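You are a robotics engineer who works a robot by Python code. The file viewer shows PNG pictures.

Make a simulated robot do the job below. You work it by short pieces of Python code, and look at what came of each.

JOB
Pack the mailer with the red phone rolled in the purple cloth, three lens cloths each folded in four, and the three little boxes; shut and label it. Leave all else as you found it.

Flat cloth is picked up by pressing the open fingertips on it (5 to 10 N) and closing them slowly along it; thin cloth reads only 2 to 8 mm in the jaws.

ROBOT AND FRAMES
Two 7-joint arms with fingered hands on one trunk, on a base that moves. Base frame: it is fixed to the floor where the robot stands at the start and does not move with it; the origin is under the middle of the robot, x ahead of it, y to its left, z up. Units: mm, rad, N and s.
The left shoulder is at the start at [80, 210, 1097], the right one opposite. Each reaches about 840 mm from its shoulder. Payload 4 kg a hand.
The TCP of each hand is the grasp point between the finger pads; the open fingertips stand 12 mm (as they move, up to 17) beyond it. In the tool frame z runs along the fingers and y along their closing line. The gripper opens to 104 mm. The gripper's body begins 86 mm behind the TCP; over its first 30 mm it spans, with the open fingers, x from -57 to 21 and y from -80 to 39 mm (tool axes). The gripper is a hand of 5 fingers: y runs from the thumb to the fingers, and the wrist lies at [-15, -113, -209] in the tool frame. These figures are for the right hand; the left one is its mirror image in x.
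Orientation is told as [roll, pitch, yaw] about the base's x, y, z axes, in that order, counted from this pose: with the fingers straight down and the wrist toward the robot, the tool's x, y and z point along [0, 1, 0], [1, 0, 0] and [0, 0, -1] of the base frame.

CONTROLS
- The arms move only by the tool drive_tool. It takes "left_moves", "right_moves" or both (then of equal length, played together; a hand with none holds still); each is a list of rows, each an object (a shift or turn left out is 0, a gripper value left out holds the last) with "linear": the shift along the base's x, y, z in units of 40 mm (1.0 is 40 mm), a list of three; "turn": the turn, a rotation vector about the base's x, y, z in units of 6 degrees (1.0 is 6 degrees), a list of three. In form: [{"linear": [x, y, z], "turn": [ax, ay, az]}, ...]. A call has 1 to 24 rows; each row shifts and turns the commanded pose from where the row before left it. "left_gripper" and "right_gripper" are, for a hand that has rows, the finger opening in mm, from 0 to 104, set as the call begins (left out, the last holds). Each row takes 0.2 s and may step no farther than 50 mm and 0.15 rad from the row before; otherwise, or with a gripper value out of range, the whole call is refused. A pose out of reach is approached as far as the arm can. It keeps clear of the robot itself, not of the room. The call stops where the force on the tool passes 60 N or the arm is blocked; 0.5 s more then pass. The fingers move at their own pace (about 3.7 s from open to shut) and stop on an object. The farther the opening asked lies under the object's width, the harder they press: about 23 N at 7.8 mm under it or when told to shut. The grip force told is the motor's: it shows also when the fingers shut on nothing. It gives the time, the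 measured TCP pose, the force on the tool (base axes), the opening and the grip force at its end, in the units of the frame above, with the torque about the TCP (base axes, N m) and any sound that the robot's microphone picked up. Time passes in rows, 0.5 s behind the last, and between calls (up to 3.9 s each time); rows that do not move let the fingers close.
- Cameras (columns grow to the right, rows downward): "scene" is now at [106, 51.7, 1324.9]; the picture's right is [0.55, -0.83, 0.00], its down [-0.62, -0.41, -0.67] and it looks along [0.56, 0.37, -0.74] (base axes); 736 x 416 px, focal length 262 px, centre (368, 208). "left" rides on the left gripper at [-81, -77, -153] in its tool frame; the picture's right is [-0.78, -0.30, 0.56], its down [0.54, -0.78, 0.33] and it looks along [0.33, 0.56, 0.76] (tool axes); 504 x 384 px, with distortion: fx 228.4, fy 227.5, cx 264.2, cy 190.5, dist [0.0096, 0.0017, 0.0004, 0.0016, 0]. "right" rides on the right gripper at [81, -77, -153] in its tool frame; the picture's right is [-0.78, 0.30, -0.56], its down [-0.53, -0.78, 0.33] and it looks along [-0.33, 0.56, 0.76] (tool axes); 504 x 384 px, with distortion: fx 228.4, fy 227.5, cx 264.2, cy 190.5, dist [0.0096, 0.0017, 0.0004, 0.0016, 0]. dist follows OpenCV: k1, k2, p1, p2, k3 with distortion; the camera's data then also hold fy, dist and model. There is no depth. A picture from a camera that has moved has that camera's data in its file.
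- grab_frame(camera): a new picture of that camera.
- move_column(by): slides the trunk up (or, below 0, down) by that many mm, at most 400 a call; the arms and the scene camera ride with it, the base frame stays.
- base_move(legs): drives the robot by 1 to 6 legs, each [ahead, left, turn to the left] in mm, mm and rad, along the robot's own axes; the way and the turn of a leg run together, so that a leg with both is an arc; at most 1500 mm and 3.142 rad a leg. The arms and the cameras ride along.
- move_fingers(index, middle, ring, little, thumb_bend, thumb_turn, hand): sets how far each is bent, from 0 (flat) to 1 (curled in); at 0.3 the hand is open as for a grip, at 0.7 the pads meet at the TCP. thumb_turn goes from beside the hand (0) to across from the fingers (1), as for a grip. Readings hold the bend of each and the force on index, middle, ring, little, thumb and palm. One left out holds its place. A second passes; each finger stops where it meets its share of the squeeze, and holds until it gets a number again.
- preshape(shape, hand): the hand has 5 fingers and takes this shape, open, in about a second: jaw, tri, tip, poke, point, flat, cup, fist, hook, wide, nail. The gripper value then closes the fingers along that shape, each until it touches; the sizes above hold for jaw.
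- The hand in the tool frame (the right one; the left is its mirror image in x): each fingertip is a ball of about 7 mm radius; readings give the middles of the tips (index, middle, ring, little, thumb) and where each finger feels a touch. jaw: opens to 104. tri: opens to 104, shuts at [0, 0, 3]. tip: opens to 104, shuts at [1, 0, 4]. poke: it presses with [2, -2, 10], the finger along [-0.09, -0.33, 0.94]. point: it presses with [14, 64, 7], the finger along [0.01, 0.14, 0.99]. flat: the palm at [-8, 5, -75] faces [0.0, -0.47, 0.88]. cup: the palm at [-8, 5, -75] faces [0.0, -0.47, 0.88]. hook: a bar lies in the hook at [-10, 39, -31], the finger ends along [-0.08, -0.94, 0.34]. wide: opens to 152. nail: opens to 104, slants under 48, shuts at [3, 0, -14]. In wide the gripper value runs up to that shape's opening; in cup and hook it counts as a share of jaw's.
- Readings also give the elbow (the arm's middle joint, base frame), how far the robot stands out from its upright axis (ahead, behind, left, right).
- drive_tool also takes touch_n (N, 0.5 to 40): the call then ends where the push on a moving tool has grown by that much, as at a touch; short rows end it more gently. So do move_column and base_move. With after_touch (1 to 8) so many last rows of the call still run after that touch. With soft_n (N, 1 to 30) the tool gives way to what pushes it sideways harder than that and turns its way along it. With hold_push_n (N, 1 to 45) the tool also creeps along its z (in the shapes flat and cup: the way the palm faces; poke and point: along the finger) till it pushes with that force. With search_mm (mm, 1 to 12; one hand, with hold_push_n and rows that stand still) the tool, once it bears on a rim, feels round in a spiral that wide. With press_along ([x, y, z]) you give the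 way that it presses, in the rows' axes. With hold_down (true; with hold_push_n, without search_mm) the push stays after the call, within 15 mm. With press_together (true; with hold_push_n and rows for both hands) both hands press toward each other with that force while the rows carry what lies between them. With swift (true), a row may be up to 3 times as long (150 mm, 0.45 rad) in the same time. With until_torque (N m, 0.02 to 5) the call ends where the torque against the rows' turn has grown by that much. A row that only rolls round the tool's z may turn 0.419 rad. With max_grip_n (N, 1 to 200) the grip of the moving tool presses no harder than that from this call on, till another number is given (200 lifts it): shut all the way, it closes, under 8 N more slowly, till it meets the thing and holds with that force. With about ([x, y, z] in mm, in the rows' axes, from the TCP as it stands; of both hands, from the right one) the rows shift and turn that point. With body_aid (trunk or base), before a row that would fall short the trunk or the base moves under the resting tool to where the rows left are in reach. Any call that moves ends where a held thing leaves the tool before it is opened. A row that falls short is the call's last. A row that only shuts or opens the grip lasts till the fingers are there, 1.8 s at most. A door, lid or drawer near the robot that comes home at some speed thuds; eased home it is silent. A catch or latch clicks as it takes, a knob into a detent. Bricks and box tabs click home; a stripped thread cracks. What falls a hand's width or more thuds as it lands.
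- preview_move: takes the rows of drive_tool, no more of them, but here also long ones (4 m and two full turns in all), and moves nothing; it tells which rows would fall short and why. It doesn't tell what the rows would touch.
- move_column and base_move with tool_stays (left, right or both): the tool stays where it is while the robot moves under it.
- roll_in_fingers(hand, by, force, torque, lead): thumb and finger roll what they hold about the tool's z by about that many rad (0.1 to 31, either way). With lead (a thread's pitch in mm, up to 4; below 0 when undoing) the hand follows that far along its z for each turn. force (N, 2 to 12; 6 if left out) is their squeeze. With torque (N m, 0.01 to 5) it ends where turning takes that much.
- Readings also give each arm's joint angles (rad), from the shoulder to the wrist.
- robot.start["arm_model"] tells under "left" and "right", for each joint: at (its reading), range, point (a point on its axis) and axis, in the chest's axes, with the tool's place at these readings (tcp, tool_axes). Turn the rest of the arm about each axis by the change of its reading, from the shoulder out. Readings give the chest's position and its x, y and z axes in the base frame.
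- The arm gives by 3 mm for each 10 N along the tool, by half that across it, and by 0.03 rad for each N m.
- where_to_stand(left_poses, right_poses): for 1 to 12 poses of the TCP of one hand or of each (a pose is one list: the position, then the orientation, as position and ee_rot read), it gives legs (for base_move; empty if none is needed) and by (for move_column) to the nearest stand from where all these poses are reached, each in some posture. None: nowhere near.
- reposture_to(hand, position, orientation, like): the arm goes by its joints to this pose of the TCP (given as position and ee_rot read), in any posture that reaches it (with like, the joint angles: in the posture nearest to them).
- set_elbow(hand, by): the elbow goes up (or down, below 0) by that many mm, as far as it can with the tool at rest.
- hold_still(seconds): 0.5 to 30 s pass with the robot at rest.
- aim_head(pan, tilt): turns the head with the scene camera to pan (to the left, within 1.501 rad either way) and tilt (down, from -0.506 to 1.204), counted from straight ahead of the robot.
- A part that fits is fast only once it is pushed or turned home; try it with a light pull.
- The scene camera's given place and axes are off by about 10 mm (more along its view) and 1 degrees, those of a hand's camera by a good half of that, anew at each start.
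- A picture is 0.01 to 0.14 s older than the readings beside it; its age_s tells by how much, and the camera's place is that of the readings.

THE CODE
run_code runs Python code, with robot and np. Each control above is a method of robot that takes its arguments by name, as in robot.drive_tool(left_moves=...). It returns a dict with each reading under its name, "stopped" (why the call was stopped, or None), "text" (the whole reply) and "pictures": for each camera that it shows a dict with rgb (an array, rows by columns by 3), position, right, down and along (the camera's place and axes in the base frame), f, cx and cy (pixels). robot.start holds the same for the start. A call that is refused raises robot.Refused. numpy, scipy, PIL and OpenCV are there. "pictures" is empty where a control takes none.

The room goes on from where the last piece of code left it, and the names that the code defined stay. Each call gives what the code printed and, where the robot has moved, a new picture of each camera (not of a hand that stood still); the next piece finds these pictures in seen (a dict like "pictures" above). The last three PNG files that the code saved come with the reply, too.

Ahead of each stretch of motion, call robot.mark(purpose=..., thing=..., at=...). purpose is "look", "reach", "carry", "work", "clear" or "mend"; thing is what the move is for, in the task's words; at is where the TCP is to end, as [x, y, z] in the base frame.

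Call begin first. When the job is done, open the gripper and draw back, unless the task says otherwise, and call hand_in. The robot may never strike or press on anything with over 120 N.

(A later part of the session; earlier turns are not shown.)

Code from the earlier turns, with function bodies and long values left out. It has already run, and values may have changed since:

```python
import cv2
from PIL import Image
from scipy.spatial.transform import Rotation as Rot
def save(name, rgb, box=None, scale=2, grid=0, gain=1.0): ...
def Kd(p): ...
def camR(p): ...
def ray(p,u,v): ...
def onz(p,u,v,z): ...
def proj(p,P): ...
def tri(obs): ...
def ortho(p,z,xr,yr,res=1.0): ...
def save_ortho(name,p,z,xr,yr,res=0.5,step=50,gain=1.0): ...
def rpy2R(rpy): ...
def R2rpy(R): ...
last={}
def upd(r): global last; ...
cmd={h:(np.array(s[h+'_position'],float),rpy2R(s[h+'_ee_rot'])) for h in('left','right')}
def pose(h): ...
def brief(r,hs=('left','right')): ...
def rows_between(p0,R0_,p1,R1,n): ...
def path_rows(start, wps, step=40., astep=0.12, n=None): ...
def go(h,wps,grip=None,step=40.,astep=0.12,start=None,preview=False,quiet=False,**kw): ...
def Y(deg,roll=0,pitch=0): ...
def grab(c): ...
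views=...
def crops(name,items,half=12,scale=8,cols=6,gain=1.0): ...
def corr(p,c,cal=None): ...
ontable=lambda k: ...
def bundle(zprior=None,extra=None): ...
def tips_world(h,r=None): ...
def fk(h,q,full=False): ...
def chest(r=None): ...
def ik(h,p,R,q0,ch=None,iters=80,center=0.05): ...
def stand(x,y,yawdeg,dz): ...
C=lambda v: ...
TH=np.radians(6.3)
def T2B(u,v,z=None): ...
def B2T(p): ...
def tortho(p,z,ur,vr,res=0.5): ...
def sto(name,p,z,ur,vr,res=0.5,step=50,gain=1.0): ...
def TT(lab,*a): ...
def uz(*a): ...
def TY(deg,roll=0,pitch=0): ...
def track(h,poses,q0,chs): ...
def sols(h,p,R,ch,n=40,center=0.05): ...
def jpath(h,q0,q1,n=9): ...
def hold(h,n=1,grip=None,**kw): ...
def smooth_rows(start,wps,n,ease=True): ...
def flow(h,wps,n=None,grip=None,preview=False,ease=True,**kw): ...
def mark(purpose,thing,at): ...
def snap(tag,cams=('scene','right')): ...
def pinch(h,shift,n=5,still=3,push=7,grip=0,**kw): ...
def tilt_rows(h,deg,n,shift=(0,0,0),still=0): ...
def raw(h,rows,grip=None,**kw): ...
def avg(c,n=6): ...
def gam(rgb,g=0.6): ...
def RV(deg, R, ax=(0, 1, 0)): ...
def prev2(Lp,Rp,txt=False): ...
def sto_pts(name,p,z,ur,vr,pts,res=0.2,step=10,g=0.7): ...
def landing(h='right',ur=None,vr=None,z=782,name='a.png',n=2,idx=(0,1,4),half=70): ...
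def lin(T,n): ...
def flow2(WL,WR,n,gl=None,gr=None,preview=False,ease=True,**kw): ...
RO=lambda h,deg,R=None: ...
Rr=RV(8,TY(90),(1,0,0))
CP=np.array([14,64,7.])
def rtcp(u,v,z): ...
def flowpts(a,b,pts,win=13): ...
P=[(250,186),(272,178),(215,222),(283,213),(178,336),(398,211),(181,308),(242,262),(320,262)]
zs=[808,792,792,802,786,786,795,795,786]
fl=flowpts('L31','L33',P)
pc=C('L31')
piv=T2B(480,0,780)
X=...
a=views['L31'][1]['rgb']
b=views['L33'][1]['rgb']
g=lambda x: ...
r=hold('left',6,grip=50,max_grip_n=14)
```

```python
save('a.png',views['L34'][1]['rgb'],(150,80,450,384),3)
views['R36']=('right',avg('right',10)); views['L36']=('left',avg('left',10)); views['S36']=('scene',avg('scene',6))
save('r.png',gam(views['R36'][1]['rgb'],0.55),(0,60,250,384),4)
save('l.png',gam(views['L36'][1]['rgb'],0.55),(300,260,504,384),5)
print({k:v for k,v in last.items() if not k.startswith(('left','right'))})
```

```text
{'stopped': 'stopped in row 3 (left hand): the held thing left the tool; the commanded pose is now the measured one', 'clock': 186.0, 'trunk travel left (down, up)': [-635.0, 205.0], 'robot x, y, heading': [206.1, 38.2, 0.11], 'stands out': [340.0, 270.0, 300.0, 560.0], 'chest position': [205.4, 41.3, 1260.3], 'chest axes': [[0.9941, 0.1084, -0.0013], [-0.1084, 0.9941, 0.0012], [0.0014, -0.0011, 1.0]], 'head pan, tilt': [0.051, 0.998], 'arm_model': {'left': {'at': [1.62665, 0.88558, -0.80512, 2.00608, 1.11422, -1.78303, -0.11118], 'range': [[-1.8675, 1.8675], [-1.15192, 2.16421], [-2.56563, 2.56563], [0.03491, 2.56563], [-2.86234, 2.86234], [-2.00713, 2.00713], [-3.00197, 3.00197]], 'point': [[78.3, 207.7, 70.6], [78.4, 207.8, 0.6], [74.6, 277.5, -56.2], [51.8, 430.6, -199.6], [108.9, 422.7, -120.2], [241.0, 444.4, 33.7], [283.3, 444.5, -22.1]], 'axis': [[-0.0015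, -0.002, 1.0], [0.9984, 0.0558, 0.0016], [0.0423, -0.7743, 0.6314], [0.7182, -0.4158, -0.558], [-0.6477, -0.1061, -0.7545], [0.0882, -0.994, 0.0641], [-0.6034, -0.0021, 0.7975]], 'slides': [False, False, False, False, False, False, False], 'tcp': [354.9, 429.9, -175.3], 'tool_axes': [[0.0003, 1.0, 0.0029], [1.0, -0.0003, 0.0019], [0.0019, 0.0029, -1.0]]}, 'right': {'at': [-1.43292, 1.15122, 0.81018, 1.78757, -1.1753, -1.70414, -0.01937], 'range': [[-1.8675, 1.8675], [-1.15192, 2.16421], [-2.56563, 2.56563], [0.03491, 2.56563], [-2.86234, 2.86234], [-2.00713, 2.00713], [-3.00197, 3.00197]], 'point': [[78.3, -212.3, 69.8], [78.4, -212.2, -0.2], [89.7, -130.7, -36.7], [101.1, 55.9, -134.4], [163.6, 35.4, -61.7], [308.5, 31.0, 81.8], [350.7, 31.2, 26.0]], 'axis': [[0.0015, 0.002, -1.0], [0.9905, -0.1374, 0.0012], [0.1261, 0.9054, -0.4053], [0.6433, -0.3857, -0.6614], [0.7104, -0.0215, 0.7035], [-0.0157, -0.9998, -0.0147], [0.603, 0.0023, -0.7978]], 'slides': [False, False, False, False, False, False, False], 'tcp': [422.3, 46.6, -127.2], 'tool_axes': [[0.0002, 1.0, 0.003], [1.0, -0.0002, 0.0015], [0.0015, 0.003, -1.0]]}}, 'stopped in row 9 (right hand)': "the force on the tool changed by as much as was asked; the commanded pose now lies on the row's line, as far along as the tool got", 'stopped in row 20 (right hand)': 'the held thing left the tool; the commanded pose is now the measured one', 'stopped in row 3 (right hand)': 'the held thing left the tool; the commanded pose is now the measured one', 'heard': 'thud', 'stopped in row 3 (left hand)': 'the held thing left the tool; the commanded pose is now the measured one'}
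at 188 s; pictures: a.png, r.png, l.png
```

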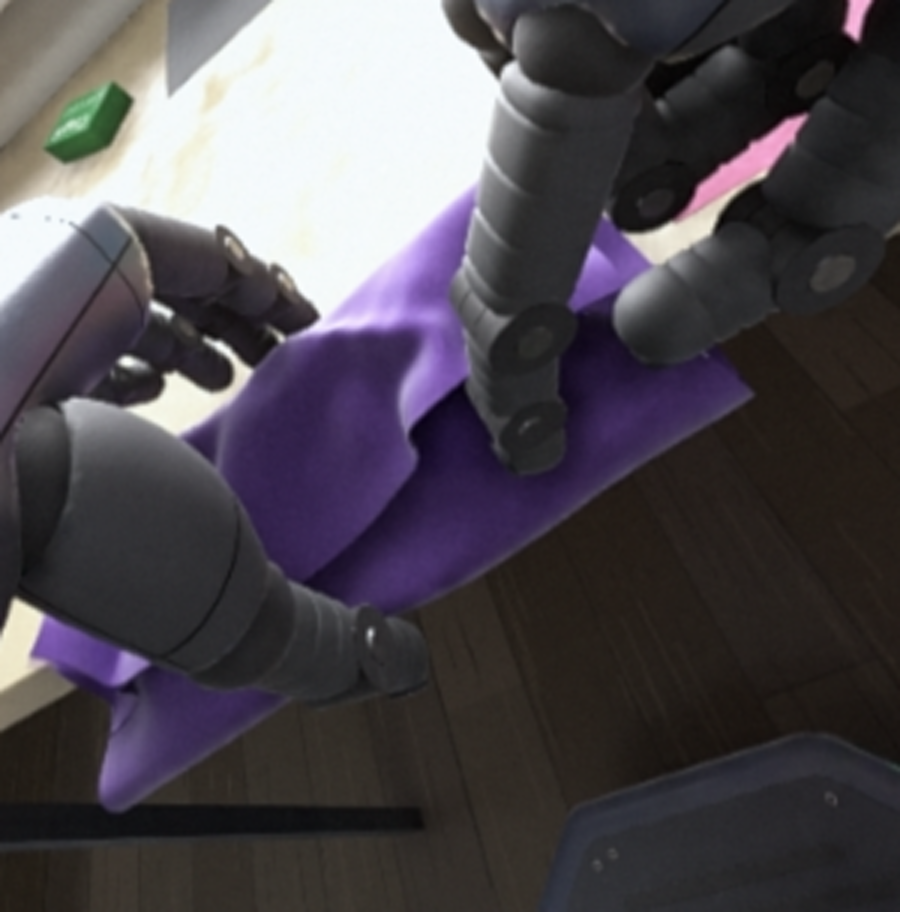

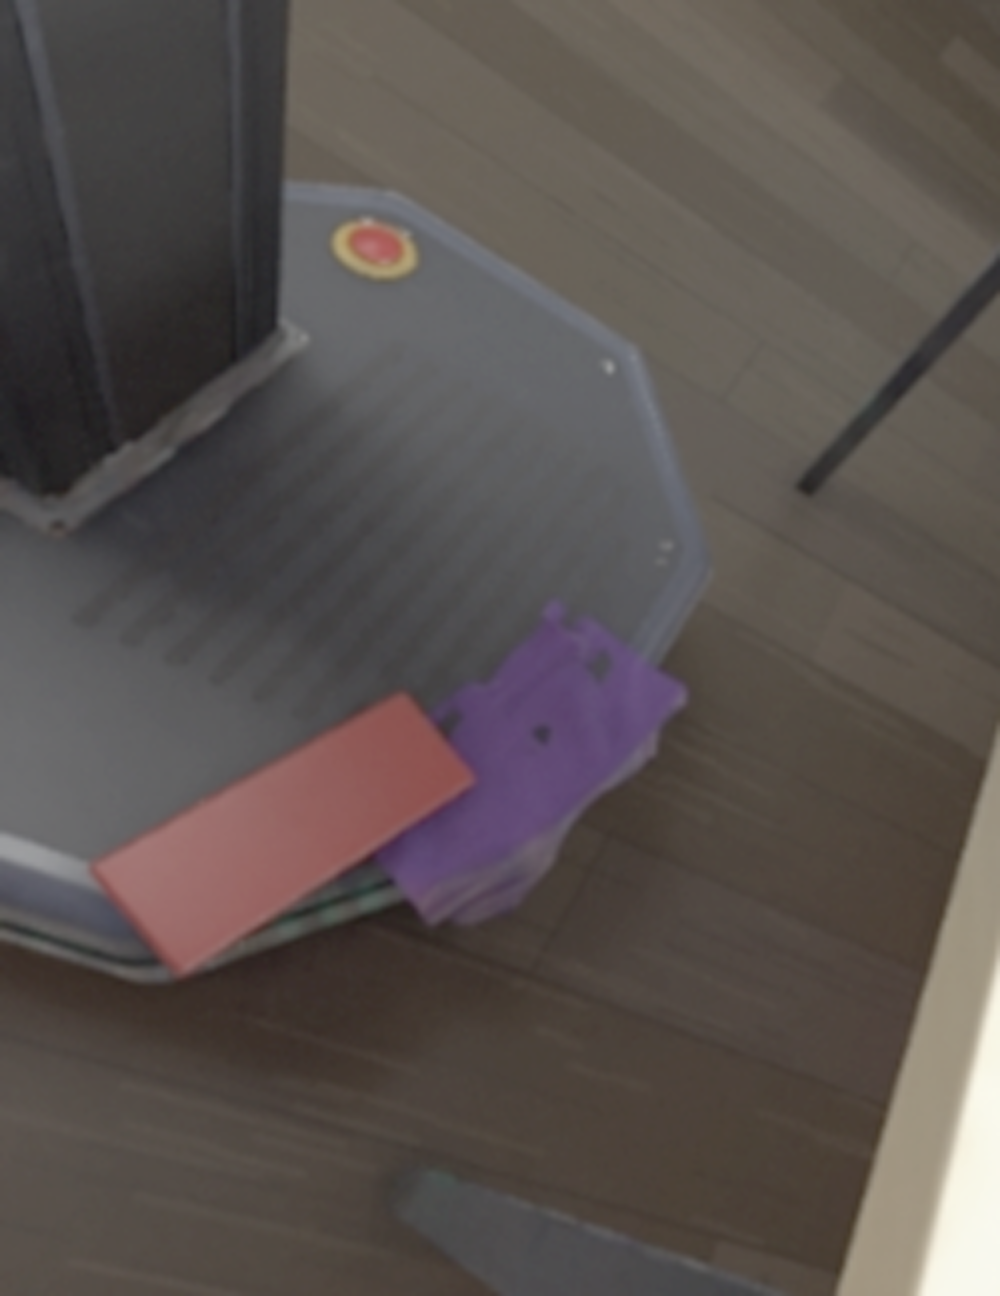

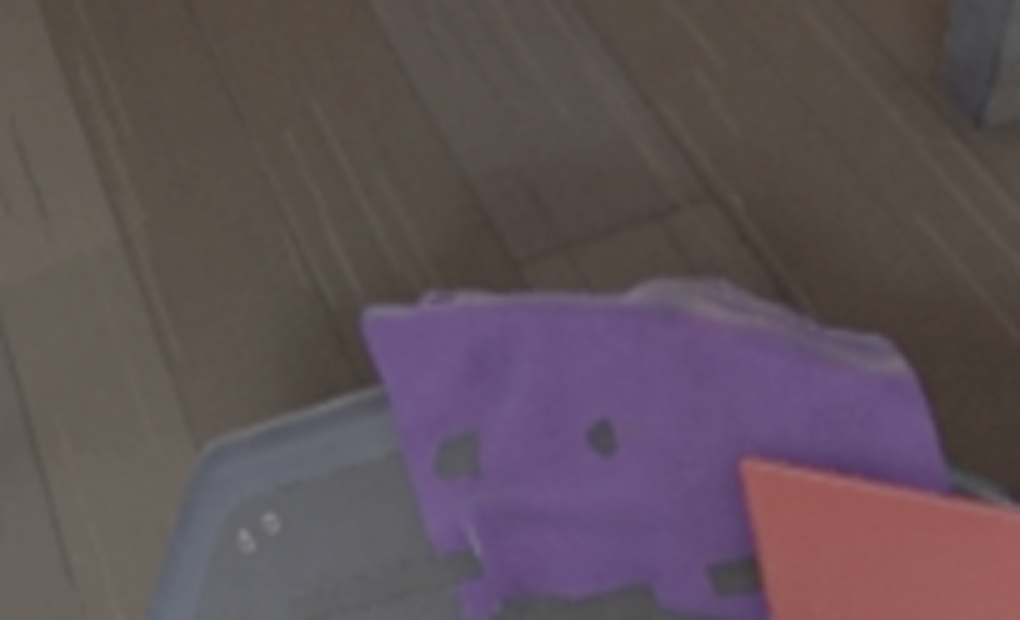

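```python
A=TT('phone c1',('R36',404/4-0.4,60+693/4-0.4),('L36',300+742/5-0.4,260+460/5-0.4))
A=TT('phone c2',('R36',474/4-0.4,60+777/4-0.4),('L36',300+742/5-0.4,260+460/5-0.4))
TT('cloth corner',('R36',686/4-0.4,60+692/4-0.4),('L36',300+364/5-0.4,260+314/5-0.4))
TT('hole',('R36',542/4-0.4,60+734/4-0.4),('L36',300+603/5-0.4,260+438/5-0.4))
TT('screws',('R36',665/4-0.4,60+551/4-0.4),('L36',300+259/5-0.4,260+532/5-0.4))
TT('deck corner',('R36',710/4-0.4,60+570/4-0.4),('L36',300+207/5-0.4,260+445/5-0.4))
print(B2T(C('R36')['position']),B2T(C('L36')['position']))
pc=C('R36')
cs=[(404,693),(474,777),(180,975),(92,868)]
for z in (250,275,300,325):
    X=np.array([onz(pc,a/4-0.4,60+b/4-0.4,z) for a,b in cs]); print(z,B2T(X).round(0).tolist(),np.linalg.norm(X-np.roll(X,-1,0),axis=1).round(1))
print(robot.start['text'][:3000])
```

```text
phone c1 [ 372.5 -122.2  453. ] [19.9, 19.9]
phone c2 [ 394.9 -102.5  275.2] [1.9, 1.9]
cloth corner [479.2  10.  259.7] [2.1, 2.1]
hole [412.9 -59.4 261.8] [2.6, 2.6]
screws [413.2  93.9 271.7] [2.2, 2.2]
deck corner [450.5 112.6 247.8] [1.5, 1.5]
[ 397.7 -273.6  919.8] [ 384.8 -144.8  923.3]
250 [[336.0, -68.0, 250.0], [397.0, -96.0, 250.0], [338.0, -232.0, 250.0], [276.0, -203.0, 250.0]] [ 67.2 148.7  68.3 147.5]
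275 [[338.0, -76.0, 275.0], [397.0, -102.0, 275.0], [340.0, -234.0, 275.0], [281.0, -206.0, 275.0]] [ 64.7 143.2  65.8 141.9]
300 [[340.0, -83.0, 300.0], [397.0, -109.0, 300.0], [342.0, -235.0, 300.0], [285.0, -208.0, 300.0]] [ 62.2 137.6  63.2 136.4]
325 [[342.0, -91.0, 325.0], [397.0, -116.0, 325.0], [345.0, -237.0, 325.0], [290.0, -211.0, 325.0]] [ 59.7 132.1  60.7 130.9]
clock: 0.0
left_position: [357.6, 433.5, 918.4]
left_ee_rot: [-0.002, 0.002, 0.0]
left_contact_force: [0.0, 0.0, 0.0]
left_wrist_torque: [0.0, 0.0, 0.0]
left_opening: 103.6
left_grip_force: 0.0
left_shape: jaw
left_bend: [0.3, 0.3, 0.3, 0.3, 0.3, 0.97]
left_finger forces: [0.0, 0.0, 0.0, 0.0, 0.0, 0.1]
left_fingertips: [[-5.2, 58.7, 3.2], [11.3, 58.3, 4.0], [27.9, 60.6, 0.1], [43.5, 57.3, -18.9], [-0.6, -59.8, 1.3]]
left_joint angles: [1.627, 0.885, -0.805, 2.005, 1.114, -1.784, -0.112]
left_elbow: [53.0, 432.0, 896.0]
right_position: [425.2, 50.4, 967.8]
right_ee_rot: [-0.002, 0.002, 0.0]
right_contact_force: [0.0, 0.0, 0.0]
right_wrist_torque: [0.0, 0.0, 0.0]
right_opening: 103.6
right_grip_force: 0.1
right_shape: jaw
right_bend: [0.3, 0.3, 0.3, 0.3, 0.3, 0.97]
right_finger forces: [0.0, 0.0, 0.1, 0.0, 0.0, 0.0]
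right_fingertips: [[6.0, 58.0, 3.4], [-11.2, 59.4, 4.3], [-27.9, 57.9, 0.4], [-42.6, 57.0, -19.6], [0.1, -59.2, 2.4]]
right_joint angles: [-1.433, 1.152, 0.81, 1.787, -1.175, -1.703, -0.019]
right_elbow: [103.0, 58.0, 962.0]
trunk travel left (down, up): [-472.0, 368.0]
robot x, y, heading: [-1.3, -1.0, 0.004]
stands out: [500.0, 270.0, 510.0, 280.0]
chest position: [1.6, 2.1, 1096.6]
chest axes: [[1.0, 0.0, -0.0015], [0.0, 1.0, -0.002], [0.0015, 0.002, 1.0]]
head pan, tilt: [0.586, 0.838]
at 188 s; pictures: none, as the robot has not moved
```

```python
def prev_to(h,wps,start=None):
    st=start or cmd[h]; rows=[]
    for p,R in wps:
        rows+=rows_between(st[0],st[1],np.array(p,float),R,1); st=(np.array(p,float),R)
    t=robot.preview_move(**{h+'_moves':rows})['text']; return t
for z in (420,350,300,270):
    print(z,prev_to('right',[(T2B(380,-220,800),TY(20)),(T2B(337,-150,z),TY(-24))]))
for z in (270,):
    print(robot.where_to_stand(right_poses=[list(T2B(337,-150,z))+list(R2rpy(TY(-24)))])['text'])
print(list(views.keys()))
```

```text
420 right hand would fall short: row 1, 2 (row 1: joint 1, 3 at its end (1 is at the shoulder); short by 66.0 mm and 0.768 rad; the last pose is in reach with the trunk moved by -100.0 mm; with body_aid the robot looks for a place from which the rows are in reach)
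right fingertips at the last pose, as now bent (base frame): [[414.0, -118.0, 419.0], [341.0, -118.0, 477.0], [335.0, -133.0, 482.0], [330.0, -144.0, 486.0], [386.0, -104.0, 446.0]]
350 right hand would fall short: row 1, 2 (row 1: joint 1, 3 at its end (1 is at the shoulder); short by 66.0 mm and 0.768 rad; the last pose is in reach with the trunk moved by -200.0 mm; with body_aid the robot looks for a place from which the rows are in reach)
right fingertips at the last pose, as now bent (base frame): [[414.0, -118.0, 349.0], [341.0, -118.0, 407.0], [335.0, -133.0, 412.0], [330.0, -144.0, 416.0], [386.0, -104.0, 376.0]]
300 right hand would fall short: row 1, 2 (row 1: joint 1, 3 at its end (1 is at the shoulder); short by 66.0 mm and 0.768 rad; the last pose is in reach with the trunk moved by -250.0 mm; with body_aid the robot looks for a place from which the rows are in reach)
right fingertips at the last pose, as now bent (base frame): [[414.0, -118.0, 299.0], [341.0, -118.0, 357.0], [335.0, -133.0, 362.0], [330.0, -144.0, 366.0], [386.0, -104.0, 326.0]]
270 right hand would fall short: row 1, 2 (row 1: joint 1, 3 at its end (1 is at the shoulder); short by 66.0 mm and 0.768 rad; the last pose is in reach with the trunk moved by -250.0 mm; with body_aid the robot looks for a place from which the rows are in reach)
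right fingertips at the last pose, as now bent (base frame): [[414.0, -118.0, 269.0], [341.0, -118.0, 327.0], [335.0, -133.0, 332.0], [330.0, -144.0, 336.0], [386.0, -104.0, 296.0]]
legs: []
by: -400.0
['S0', 'R0', 'L0', 'S1', 'R1', 'S2', 'R2', 'L2', 'S3', 'R3', 'S4', 'R4', 'R5', 'R6', 'S7', 'R7', 'R8', 'R9', 'S10', 'R10', 'S11', 'R11', 'S12', 'R12', 'S13', 'R13', 'L13', 'S14', 'R14', 'S15', 'R15', 'S16', 'R16', 'S17', 'R17', 'S18', 'R18', 'S19', 'R19', 'S20', 'R20', 'S21', 'R21', 'S22', 'R22', 'S23', 'R23', 'S24', 'L24', 'R24', 'S25', 'L25', 'R25', 'S26', 'L26', 'R26', 'S27', 'L27', 'R27', 'S28', 'L28', 'R28', 'S29', 'L29', 'R29', 'S30', 'L30', 'R30', 'L31', 'S31', 'L32', 'S32', 'R32', 'L33', 'R33', 'L34', 'L35', 'R35', 'R36', 'L36', 'S36']
at 188 s; pictures: scene
```

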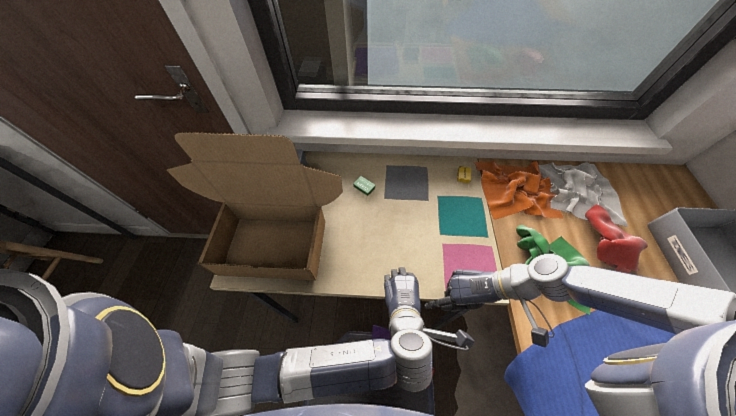

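```python
for z in (265,260,255,250,240,220,180,100):
    t=prev_to('right',[(T2B(337,-150,z),TY(-24))]).split('\n')[0]
    w=robot.where_to_stand(right_poses=[list(T2B(337,-150,z))+list(R2rpy(TY(-24)))])['text'].replace('\n',' ')
    print(z,t[t.find('the last pose'):][:150],'|',w)
Image.fromarray(np.vstack([gam(views[k][1]['rgb'],0.7) for k in ('S0','S1','S2')])).save('a.png')
Image.fromarray(np.vstack([np.hstack([gam(views[k][1]['rgb'],0.7) for k in ks]) for ks in (('R0','L0','R1'),('L2','R2','R29'))])).save('b.png')
```

```text
265 the last pose is in reach with the trunk moved by -250.0 mm; with body_aid the robot looks for a place from which the rows are in reach) | legs: [] by: -400.0
260 the last pose from here; it does with the base 71.0 mm ahead and 71.0 to the left and the trunk moved by -300.0; with body_aid the robot looks for a p | legs: [[-75.0, 0.0, 0.0]] by: -400.0
255 the last pose from here; it does with the base 0.0 mm ahead and 100.0 to the left and the trunk moved by -300.0; with body_aid the robot looks for a p | legs: [[-75.0, 0.0, 0.0]] by: -400.0
250 the last pose from here; it does with the base 0.0 mm ahead and 100.0 to the left and the trunk moved by -300.0; with body_aid the robot looks for a p | legs: [[-75.0, 0.0, 0.0]] by: -400.0
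240 the last pose from here; it does with the base 0.0 mm ahead and 100.0 to the left and the trunk moved by -300.0; with body_aid the robot looks for a p | legs: [[-75.0, 0.0, 0.0]] by: -400.0
220 the last pose from here; it does with the base 0.0 mm ahead and 100.0 to the left and the trunk moved by -300.0; with body_aid the robot looks for a p | legs: [[-75.0, 75.0, 0.0]] by: -400.0
180 the last pose from here; with body_aid the robot looks for a place from which the rows are in reach) | legs: [[-75.0, 75.0, 0.0]] by: -400.0
100 the last pose from here; with body_aid the robot looks for a place from which the rows are in reach) | legs: [[-75.0, 150.0, 0.0]] by: -500.0
at 188 s; pictures: scene, a.png, b.png
```

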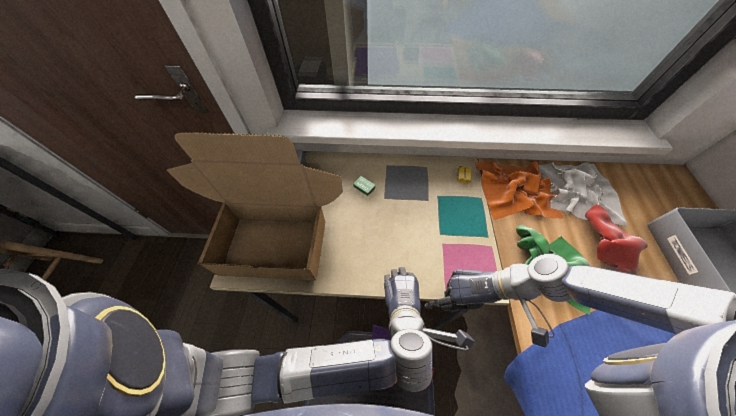

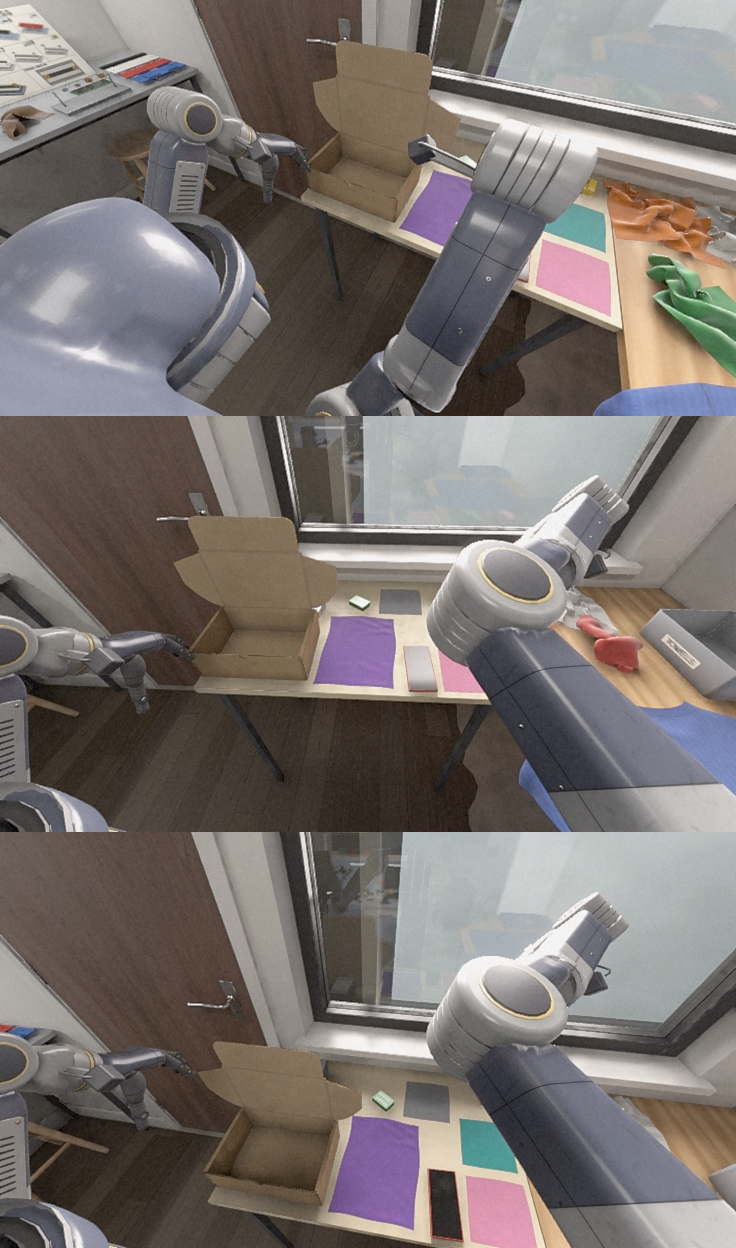

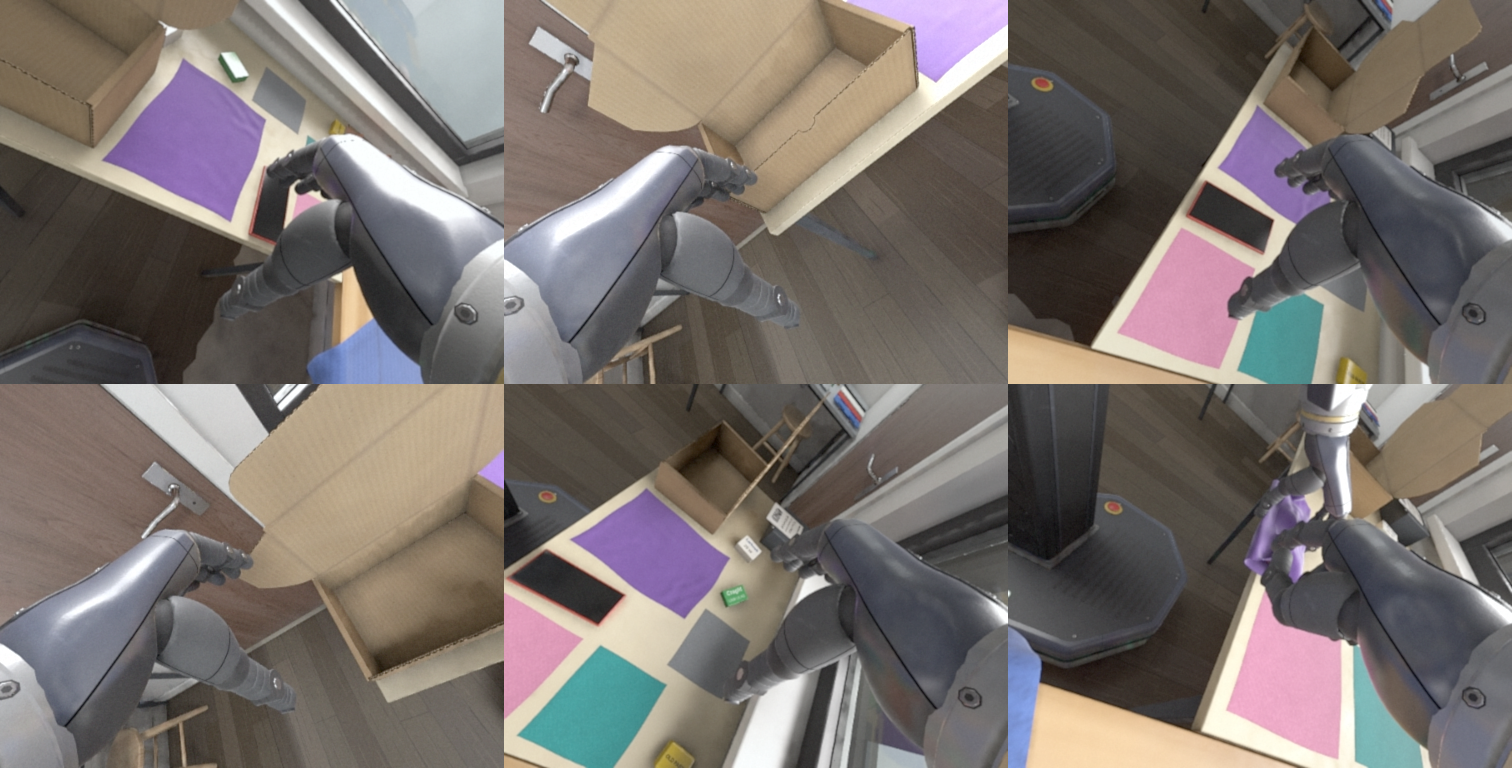

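```python
import time
def ok_at(h,p,R):
    t=prev_to(h,[(p,R)]).split('\n')[0]
    return ('every row' in t) or ('is in reach with' in t) or ('another posture' in t and 'no ' not in t), t
def bis(f,lo,hi,n=6):
    for _ in range(n):
        m=(lo+hi)/2
        if f(m): hi=m
        else: lo=m
    return hi
t0=time.time()
Rp=TY(0)
print('right point: tip z limit',bis(lambda z: ok_at('right',T2B(337,-150,z)-Rp@CP,Rp)[0],245,265))
print('left jaw: tcp z limit',bis(lambda z: ok_at('left',T2B(370,100,z),Rp)[0],255,280))
for ang in (0,-22,-45,-67,-90):
    d=np.array([np.cos(np.radians(ang)),np.sin(np.radians(ang))])
    Rq=TY(ang)
    print(ang,'r limit',bis(lambda r_: ok_at('right',T2B(209+d[0]*r_,15+d[1]*r_,240)-Rq@CP,Rq)[0],240,320))
print(time.time()-t0)
sto('a.png',C('S36'),780,(0,700),(-800,-100),1.0,50)
sto('b.png',dict(C('R36'),rgb=gam(views['R36'][1]['rgb'],0.55)),255,(-50,550),(-350,350),0.8,50)
```

```text
right point: tip z limit 254.375
left jaw: tcp z limit 265.546875
0 r limit 283.75
-22 r limit 282.5
-45 r limit 281.25
-67 r limit 280.0
-90 r limit 280.0
15.367404460906982
at 188 s; pictures: scene, a.png, b.png
```

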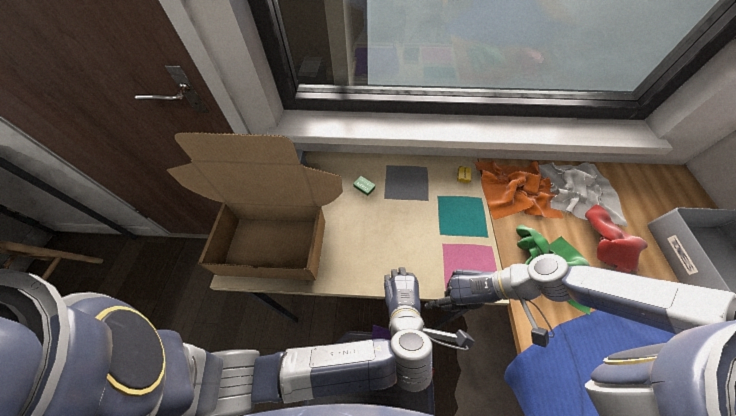

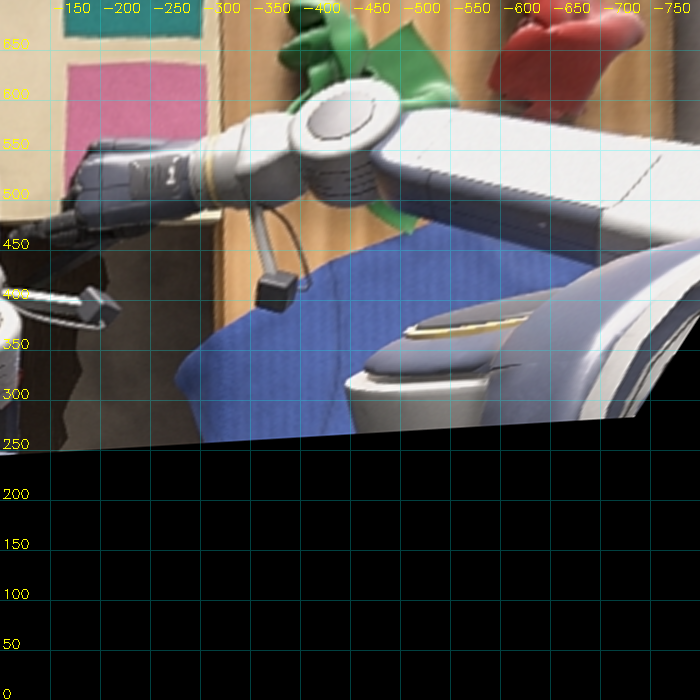

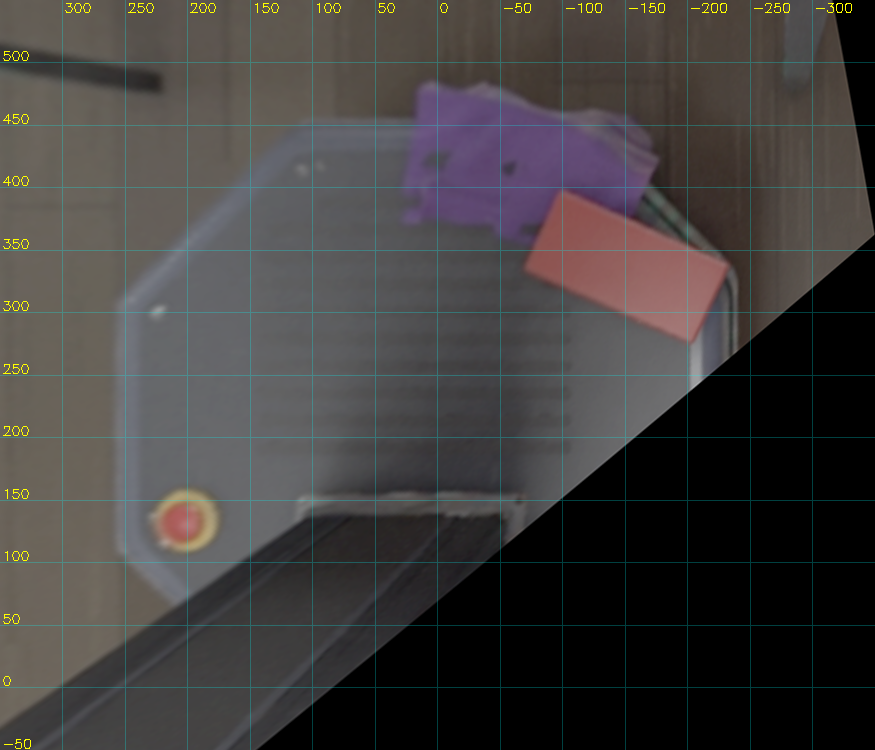

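```python
sto('a.png',dict(C('R36'),rgb=gam(views['R36'][1]['rgb'],0.5)),0,(-600,1000),(-400,1600),2.0,100)
sto('b.png',dict(C('S0'),rgb=gam(views['S0'][1]['rgb'],0.5)),0,(-600,1000),(-400,1600),2.0,100)
def standT(u,v,z): return T2B(u,v,z),Rot.from_euler('z',TH).as_matrix()
for dz in (-280,-350,-420):
    ch=standT(209,15,1260+dz)
    print('trunk',dz)
    for h,p,yaw in (('right',(337,-150,268),-24),('right',(360,-140,266),45),('left',(385,15,266),-45)):
        for s in sols(h,T2B(*p),TY(yaw),ch,n=20)[:4]: print('  ',h,yaw,round(s[0],2),s[1],np.round(s[2],2).tolist(),(B2T(s[3])-[209,15,0]).round())
```

```text
trunk -280
   right -24 0.65 7 [-0.47, -0.48, -0.42, 0.97, -1.32, -0.83, 2.35] [ -56. -290.  722.]
   right -24 0.51 2 [0.33, -0.64, -0.23, 0.97, 0.75, 0.4, -0.58] [-106. -152.  750.]
   right -24 0.48 2 [1.16, -0.67, 0.1, 0.97, -1.24, 0.54, 0.52] [ -0. -26. 758.]
   right -24 0.47 2 [0.8, -0.68, -0.05, 0.97, -0.52, 0.37, 0.19] [-64. -66. 759.]
   right 45 0.68 2 [0.43, -0.47, 0.13, 1.01, 1.16, -0.75, -2.29] [ -60. -146.  721.]
   right 45 0.61 2 [-0.63, -0.54, 0.12, 1.01, -0.92, 0.26, 0.73] [ -61. -310.  732.]
   right 45 0.6 2 [-0.9, -0.55, 0.1, 1.01, -0.1, 0.19, 0.15] [ -31. -348.  735.]
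   left -45 0.81 2 [-0.06, -0.34, -0.53, 0.92, -0.38, -0.0, 0.11] [-36. 226. 703.]
   left -45 0.81 2 [-0.06, -0.34, -0.53, 0.92, 0.45, -0.0, -0.73] [-36. 226. 703.]
   left -45 0.81 2 [-0.06, -0.34, -0.53, 0.92, 1.33, -0.0, -1.61] [-37. 225. 703.]
   left -45 0.74 2 [0.27, -0.41, -0.55, 0.92, -1.72, 0.14, 1.16] [-55. 183. 712.]
trunk -350
   right -24 0.49 2 [-0.58, -0.66, -0.37, 1.35, 1.97, 0.93, -1.02] [ -83. -327.  683.]
   right -24 0.48 2 [-0.51, -0.68, -0.36, 1.35, -1.22, -0.89, 2.1] [ -94. -316.  687.]
   right -24 0.33 2 [0.14, -0.82, -0.25, 1.35, 1.38, 0.43, -1.1] [-152. -185.  719.]
   right -24 0.27 2 [0.53, -0.88, -0.14, 1.35, 0.4, 0.19, -0.47] [-133.  -92.  734.]
   right 45 0.51 2 [0.56, -0.64, 0.1, 1.39, -2.18, 0.9, 1.04] [ -87. -107.  682.]
   right 45 0.5 2 [0.47, -0.65, 0.11, 1.39, 1.0, -0.86, -2.06] [ -96. -121.  683.]
   right 45 0.42 2 [-0.63, -0.73, 0.11, 1.39, -1.67, 0.19, 1.53] [ -96. -338.  700.]
   right 45 0.4 2 [-0.92, -0.75, 0.08, 1.39, -0.1, 0.0, 0.19] [ -56. -385.  704.]
   left -45 0.76 2 [-0.97, -0.39, -0.16, 1.31, -0.72, -0.38, 0.92] [  6. 321. 641.]
   left -45 0.68 2 [-0.33, -0.47, -0.38, 1.31, -0.3, -0.23, 0.1] [-63. 265. 652.]
   left -45 0.61 2 [-0.01, -0.54, -0.44, 1.31, 0.23, -0.23, -0.67] [-92. 218. 663.]
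   left -45 0.45 2 [0.57, -0.7, -0.43, 1.31, -2.39, 0.42, 1.42] [-101.  104.  693.]
trunk -420
   right -24 0.38 2 [-0.72, -0.78, -0.37, 1.66, -1.06, -1.1, 2.0] [ -84. -365.  638.]
   right -24 0.35 2 [-0.63, -0.8, -0.37, 1.66, 2.04, 1.04, -1.18] [-102. -352.  644.]
   right -24 0.08 2 [0.51, -1.07, -0.14, 1.66, 1.01, 0.11, -1.1] [-161.  -82.  713.]
   right -24 0.07 2 [0.62, -1.08, -0.11, 1.66, -0.22, 0.06, 0.04] [-146.  -55.  717.]
   right 45 0.36 2 [0.51, -0.8, 0.11, 1.7, -2.25, 0.98, 1.23] [-119.  -99.  644.]
   right 45 0.35 2 [0.44, -0.8, 0.11, 1.7, 0.92, -0.94, -1.87] [-128. -113.  645.]
   right 45 0.29 2 [-0.19, -0.86, 0.12, 1.7, -2.1, 0.54, 1.65] [-157. -255.  658.]
   right 45 0.28 2 [-0.39, -0.88, 0.12, 1.7, 1.03, -0.41, -1.33] [-147. -301.  662.]
   left -45 0.65 2 [-1.03, -0.5, -0.13, 1.62, -0.52, -0.56, 0.7] [ -2. 348. 587.]
   left -45 0.56 2 [-0.36, -0.59, -0.37, 1.62, -0.23, -0.42, -0.0] [-90. 280. 602.]
   left -45 0.42 2 [0.16, -0.74, -0.45, 1.62, 0.24, -0.43, -0.87] [-135.  182.  630.]
   left -45 0.28 5 [-1.35, -0.49, 0.0, 1.62, 2.58, 0.64, -2.21] [ 43. 363. 586.]
at 188 s; pictures: a.png, b.png
```

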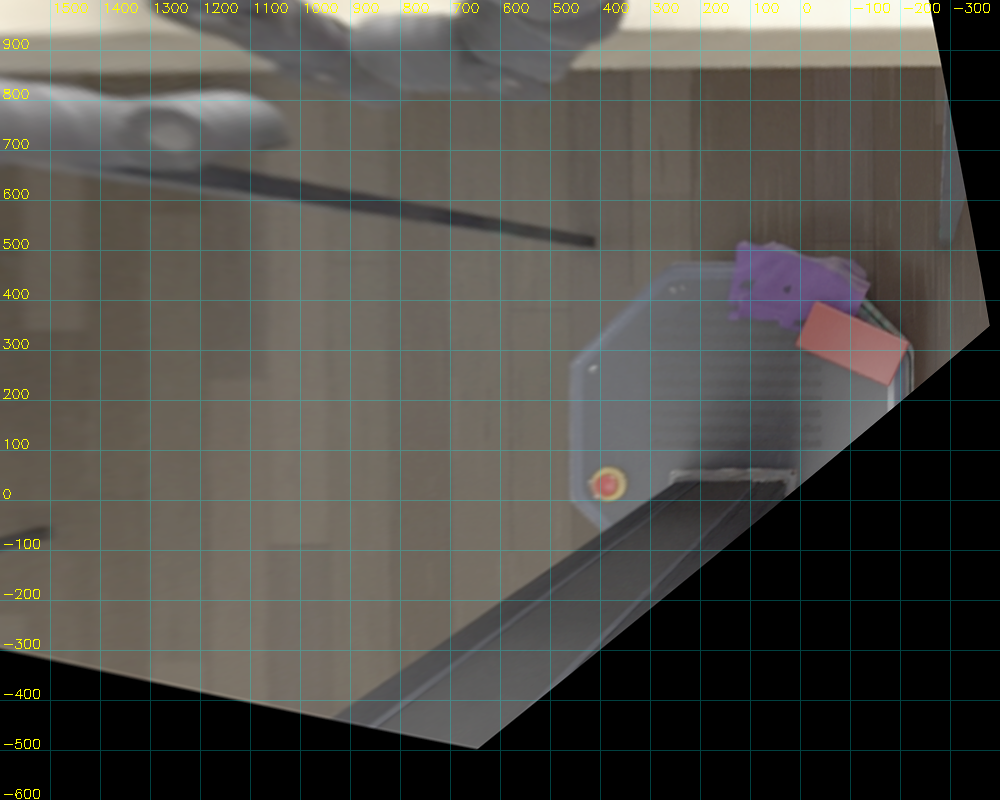

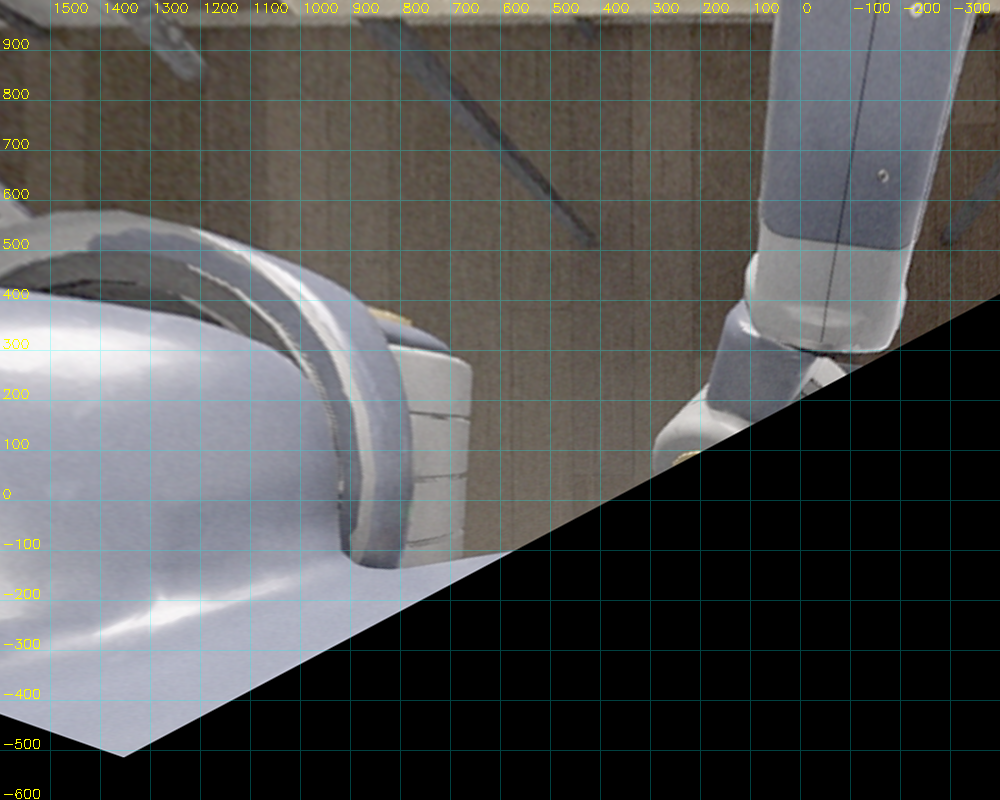

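```python
cmd['left']=pose('left'); 
mark('mend','red phone and purple cloth',T2B(470,-30,830))
flow2([(T2B(470,-30,830),RV(-5,TY(-5)))],[(rtcp(450,-130,835),Rr)],5)
views['R37']=('right',avg('right',4))
r=upd(robot.base_move(legs=[[-12,22,0]],touch_n=20)); brief(r); print(r['robot x, y, heading'])
views['R38']=('right',avg('right',4))
Image.fromarray(np.hstack([cv2.resize(gam(views[k][1]['rgb'],0.55)[150:340,0:220],None,fx=3,fy=3,interpolation=cv2.INTER_CUBIC) for k in('R37','R38')])).save('a.png')
```

```text
t 189.3 stopped: None
left pos [470.2, 22.0, 829.7] rot [0.011, -0.091, 0.023] F [1.0, 1.2, 1.4] T [-0.06, 0.04, -0.12] open 50.4 grip 0.0 ff [0.0, 0.0, 0.0, 0.0, 0.0, 0.0] elb [311.0, 327.0, 972.0]
right pos [482.1, -142.6, 832.3] rot [0.0, -0.143, 1.674] F [0.9, -0.8, 2.2] T [-0.23, 0.06, 0.06] open 0.0 grip 0.0 ff [0.0, 0.0, 0.0, 0.2, 0.0, 0.0] elb [380.0, -448.0, 1238.0]
  > left joints allow a turn about the tool's z of: [1.92, -0.873]
  > right joints allow a turn about the tool's z of: [0.524, -3.665]
   left T: [469.8 -29.7 829.7] q [0.62, 0.241, -2.159, 1.833, -0.536, -1.618, 1.424]
   right T: [ 463.5 -194.6  832.3] q [1.388, 1.443, -2.496, 1.822, -0.737, 0.579, 1.185]
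t 190.6 stopped: None
left pos [456.7, 41.5, 829.8] rot [0.01, -0.089, 0.024] F [-0.7, 0.5, -0.5] T [0.0, -0.32, -0.11] open 50.4 grip 0.1 ff [0.0, 0.1, 0.0, 0.1, 0.1, 0.1] elb [295.0, 347.0, 971.0]
right pos [468.3, -122.6, 831.6] rot [0.0, -0.145, 1.674] F [0.3, -0.3, 1.3] T [-0.21, 0.07, 0.07] open 0.0 grip 0.0 ff [0.0, 0.0, 0.0, 0.0, 0.0, 0.1] elb [366.0, -427.0, 1238.0]
[191.4, 62.3, 0.108]
at 191 s; pictures: scene, right, left, a.png
```

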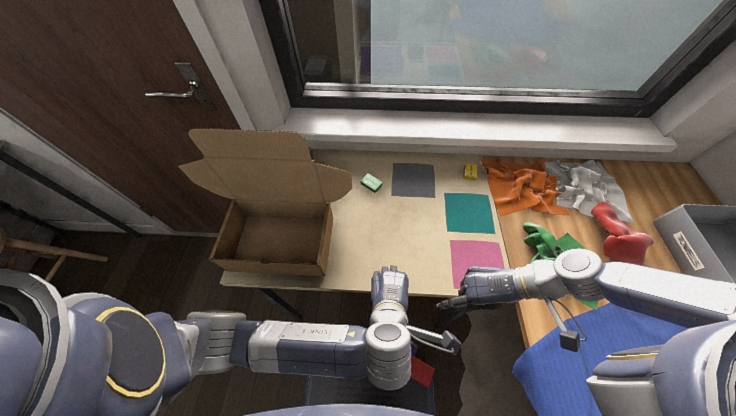

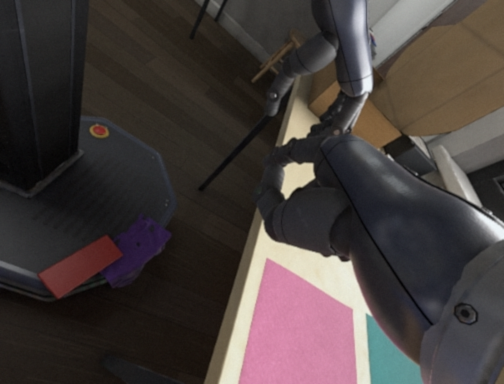

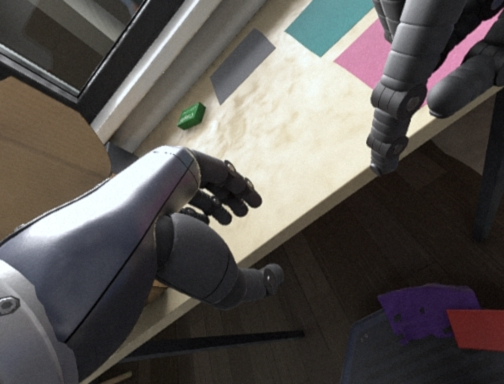

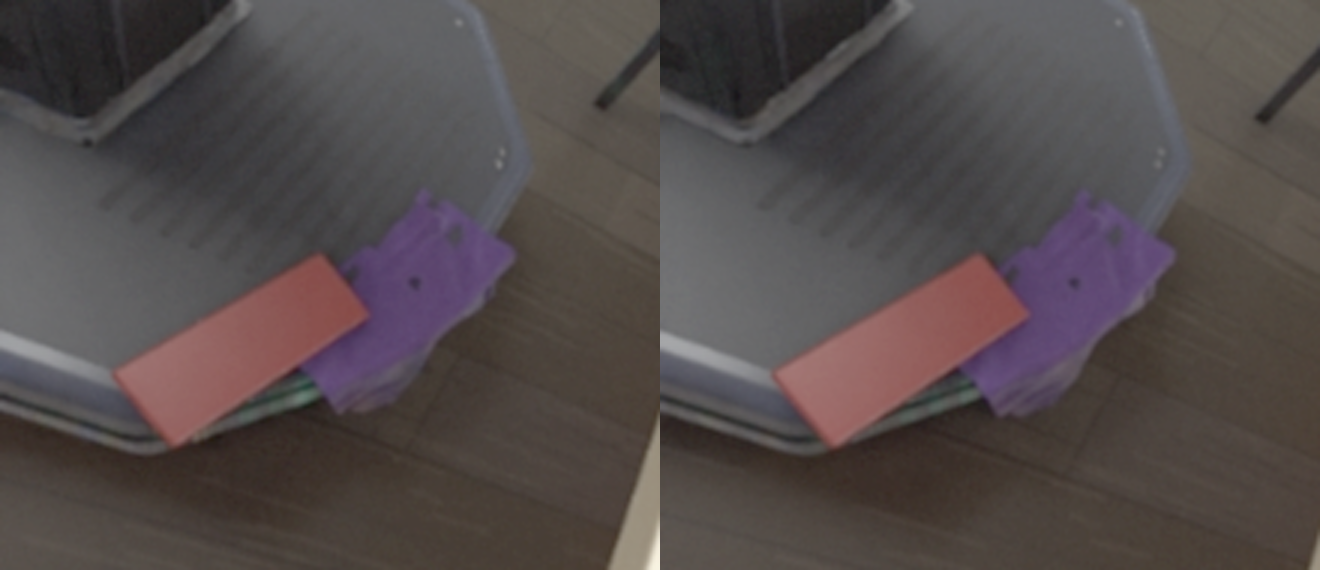

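```python
r=upd(robot.base_move(legs=[[-98,168,0]],touch_n=20)); brief(r); print(r['robot x, y, heading'])
def resync():
    for h in ('left','right'): cmd[h]=pose(h)
resync()
def rob():
    x,y,th=last['robot x, y, heading']; return np.array([x,y,0.]),th
def R2B(a,l,z):
    o,th=rob(); return o+Rot.from_euler('z',th).apply([a,l,z])
def B2R(p):
    o,th=rob(); return Rot.from_euler('z',-th).apply(np.array(p,float)-o).round(1)
print(B2T(rob()[0]),B2R(pose('left')[0]),B2R(pose('right')[0]))
views['R39']=('right',avg('right',6)); views['L39']=('left',avg('left',6)); views['S39']=('scene',avg('scene',4))
Image.fromarray(np.hstack([cv2.resize(gam(views[k][1]['rgb'],0.55)[150:340,0:220],None,fx=3,fy=3,interpolation=cv2.INTER_CUBIC) for k in('R38','R39')])).save('a.png')
```

```text
t 196.3 stopped: None
left pos [340.5, 197.1, 829.9] rot [0.01, -0.091, 0.021] F [-0.4, 0.2, 1.1] T [0.13, -0.2, -0.15] open 50.4 grip 0.0 ff [0.0, 0.0, 0.0, 0.0, 0.1, 0.0] elb [180.0, 502.0, 971.0]
right pos [351.3, 32.9, 831.8] rot [0.0, -0.143, 1.67] F [-1.3, 0.7, 2.0] T [-0.42, -0.14, -0.07] open 0.0 grip 0.0 ff [0.0, 0.1, 0.1, 0.0, 0.1, 0.0] elb [248.0, -272.0, 1238.0]
[72.7, 220.2, 0.103]
[ 96.4 210.9   0. ] [264.  -50.5 829.9] [ 257.9 -215.   831.8]
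at 196 s; pictures: scene, right, left, a.png
```

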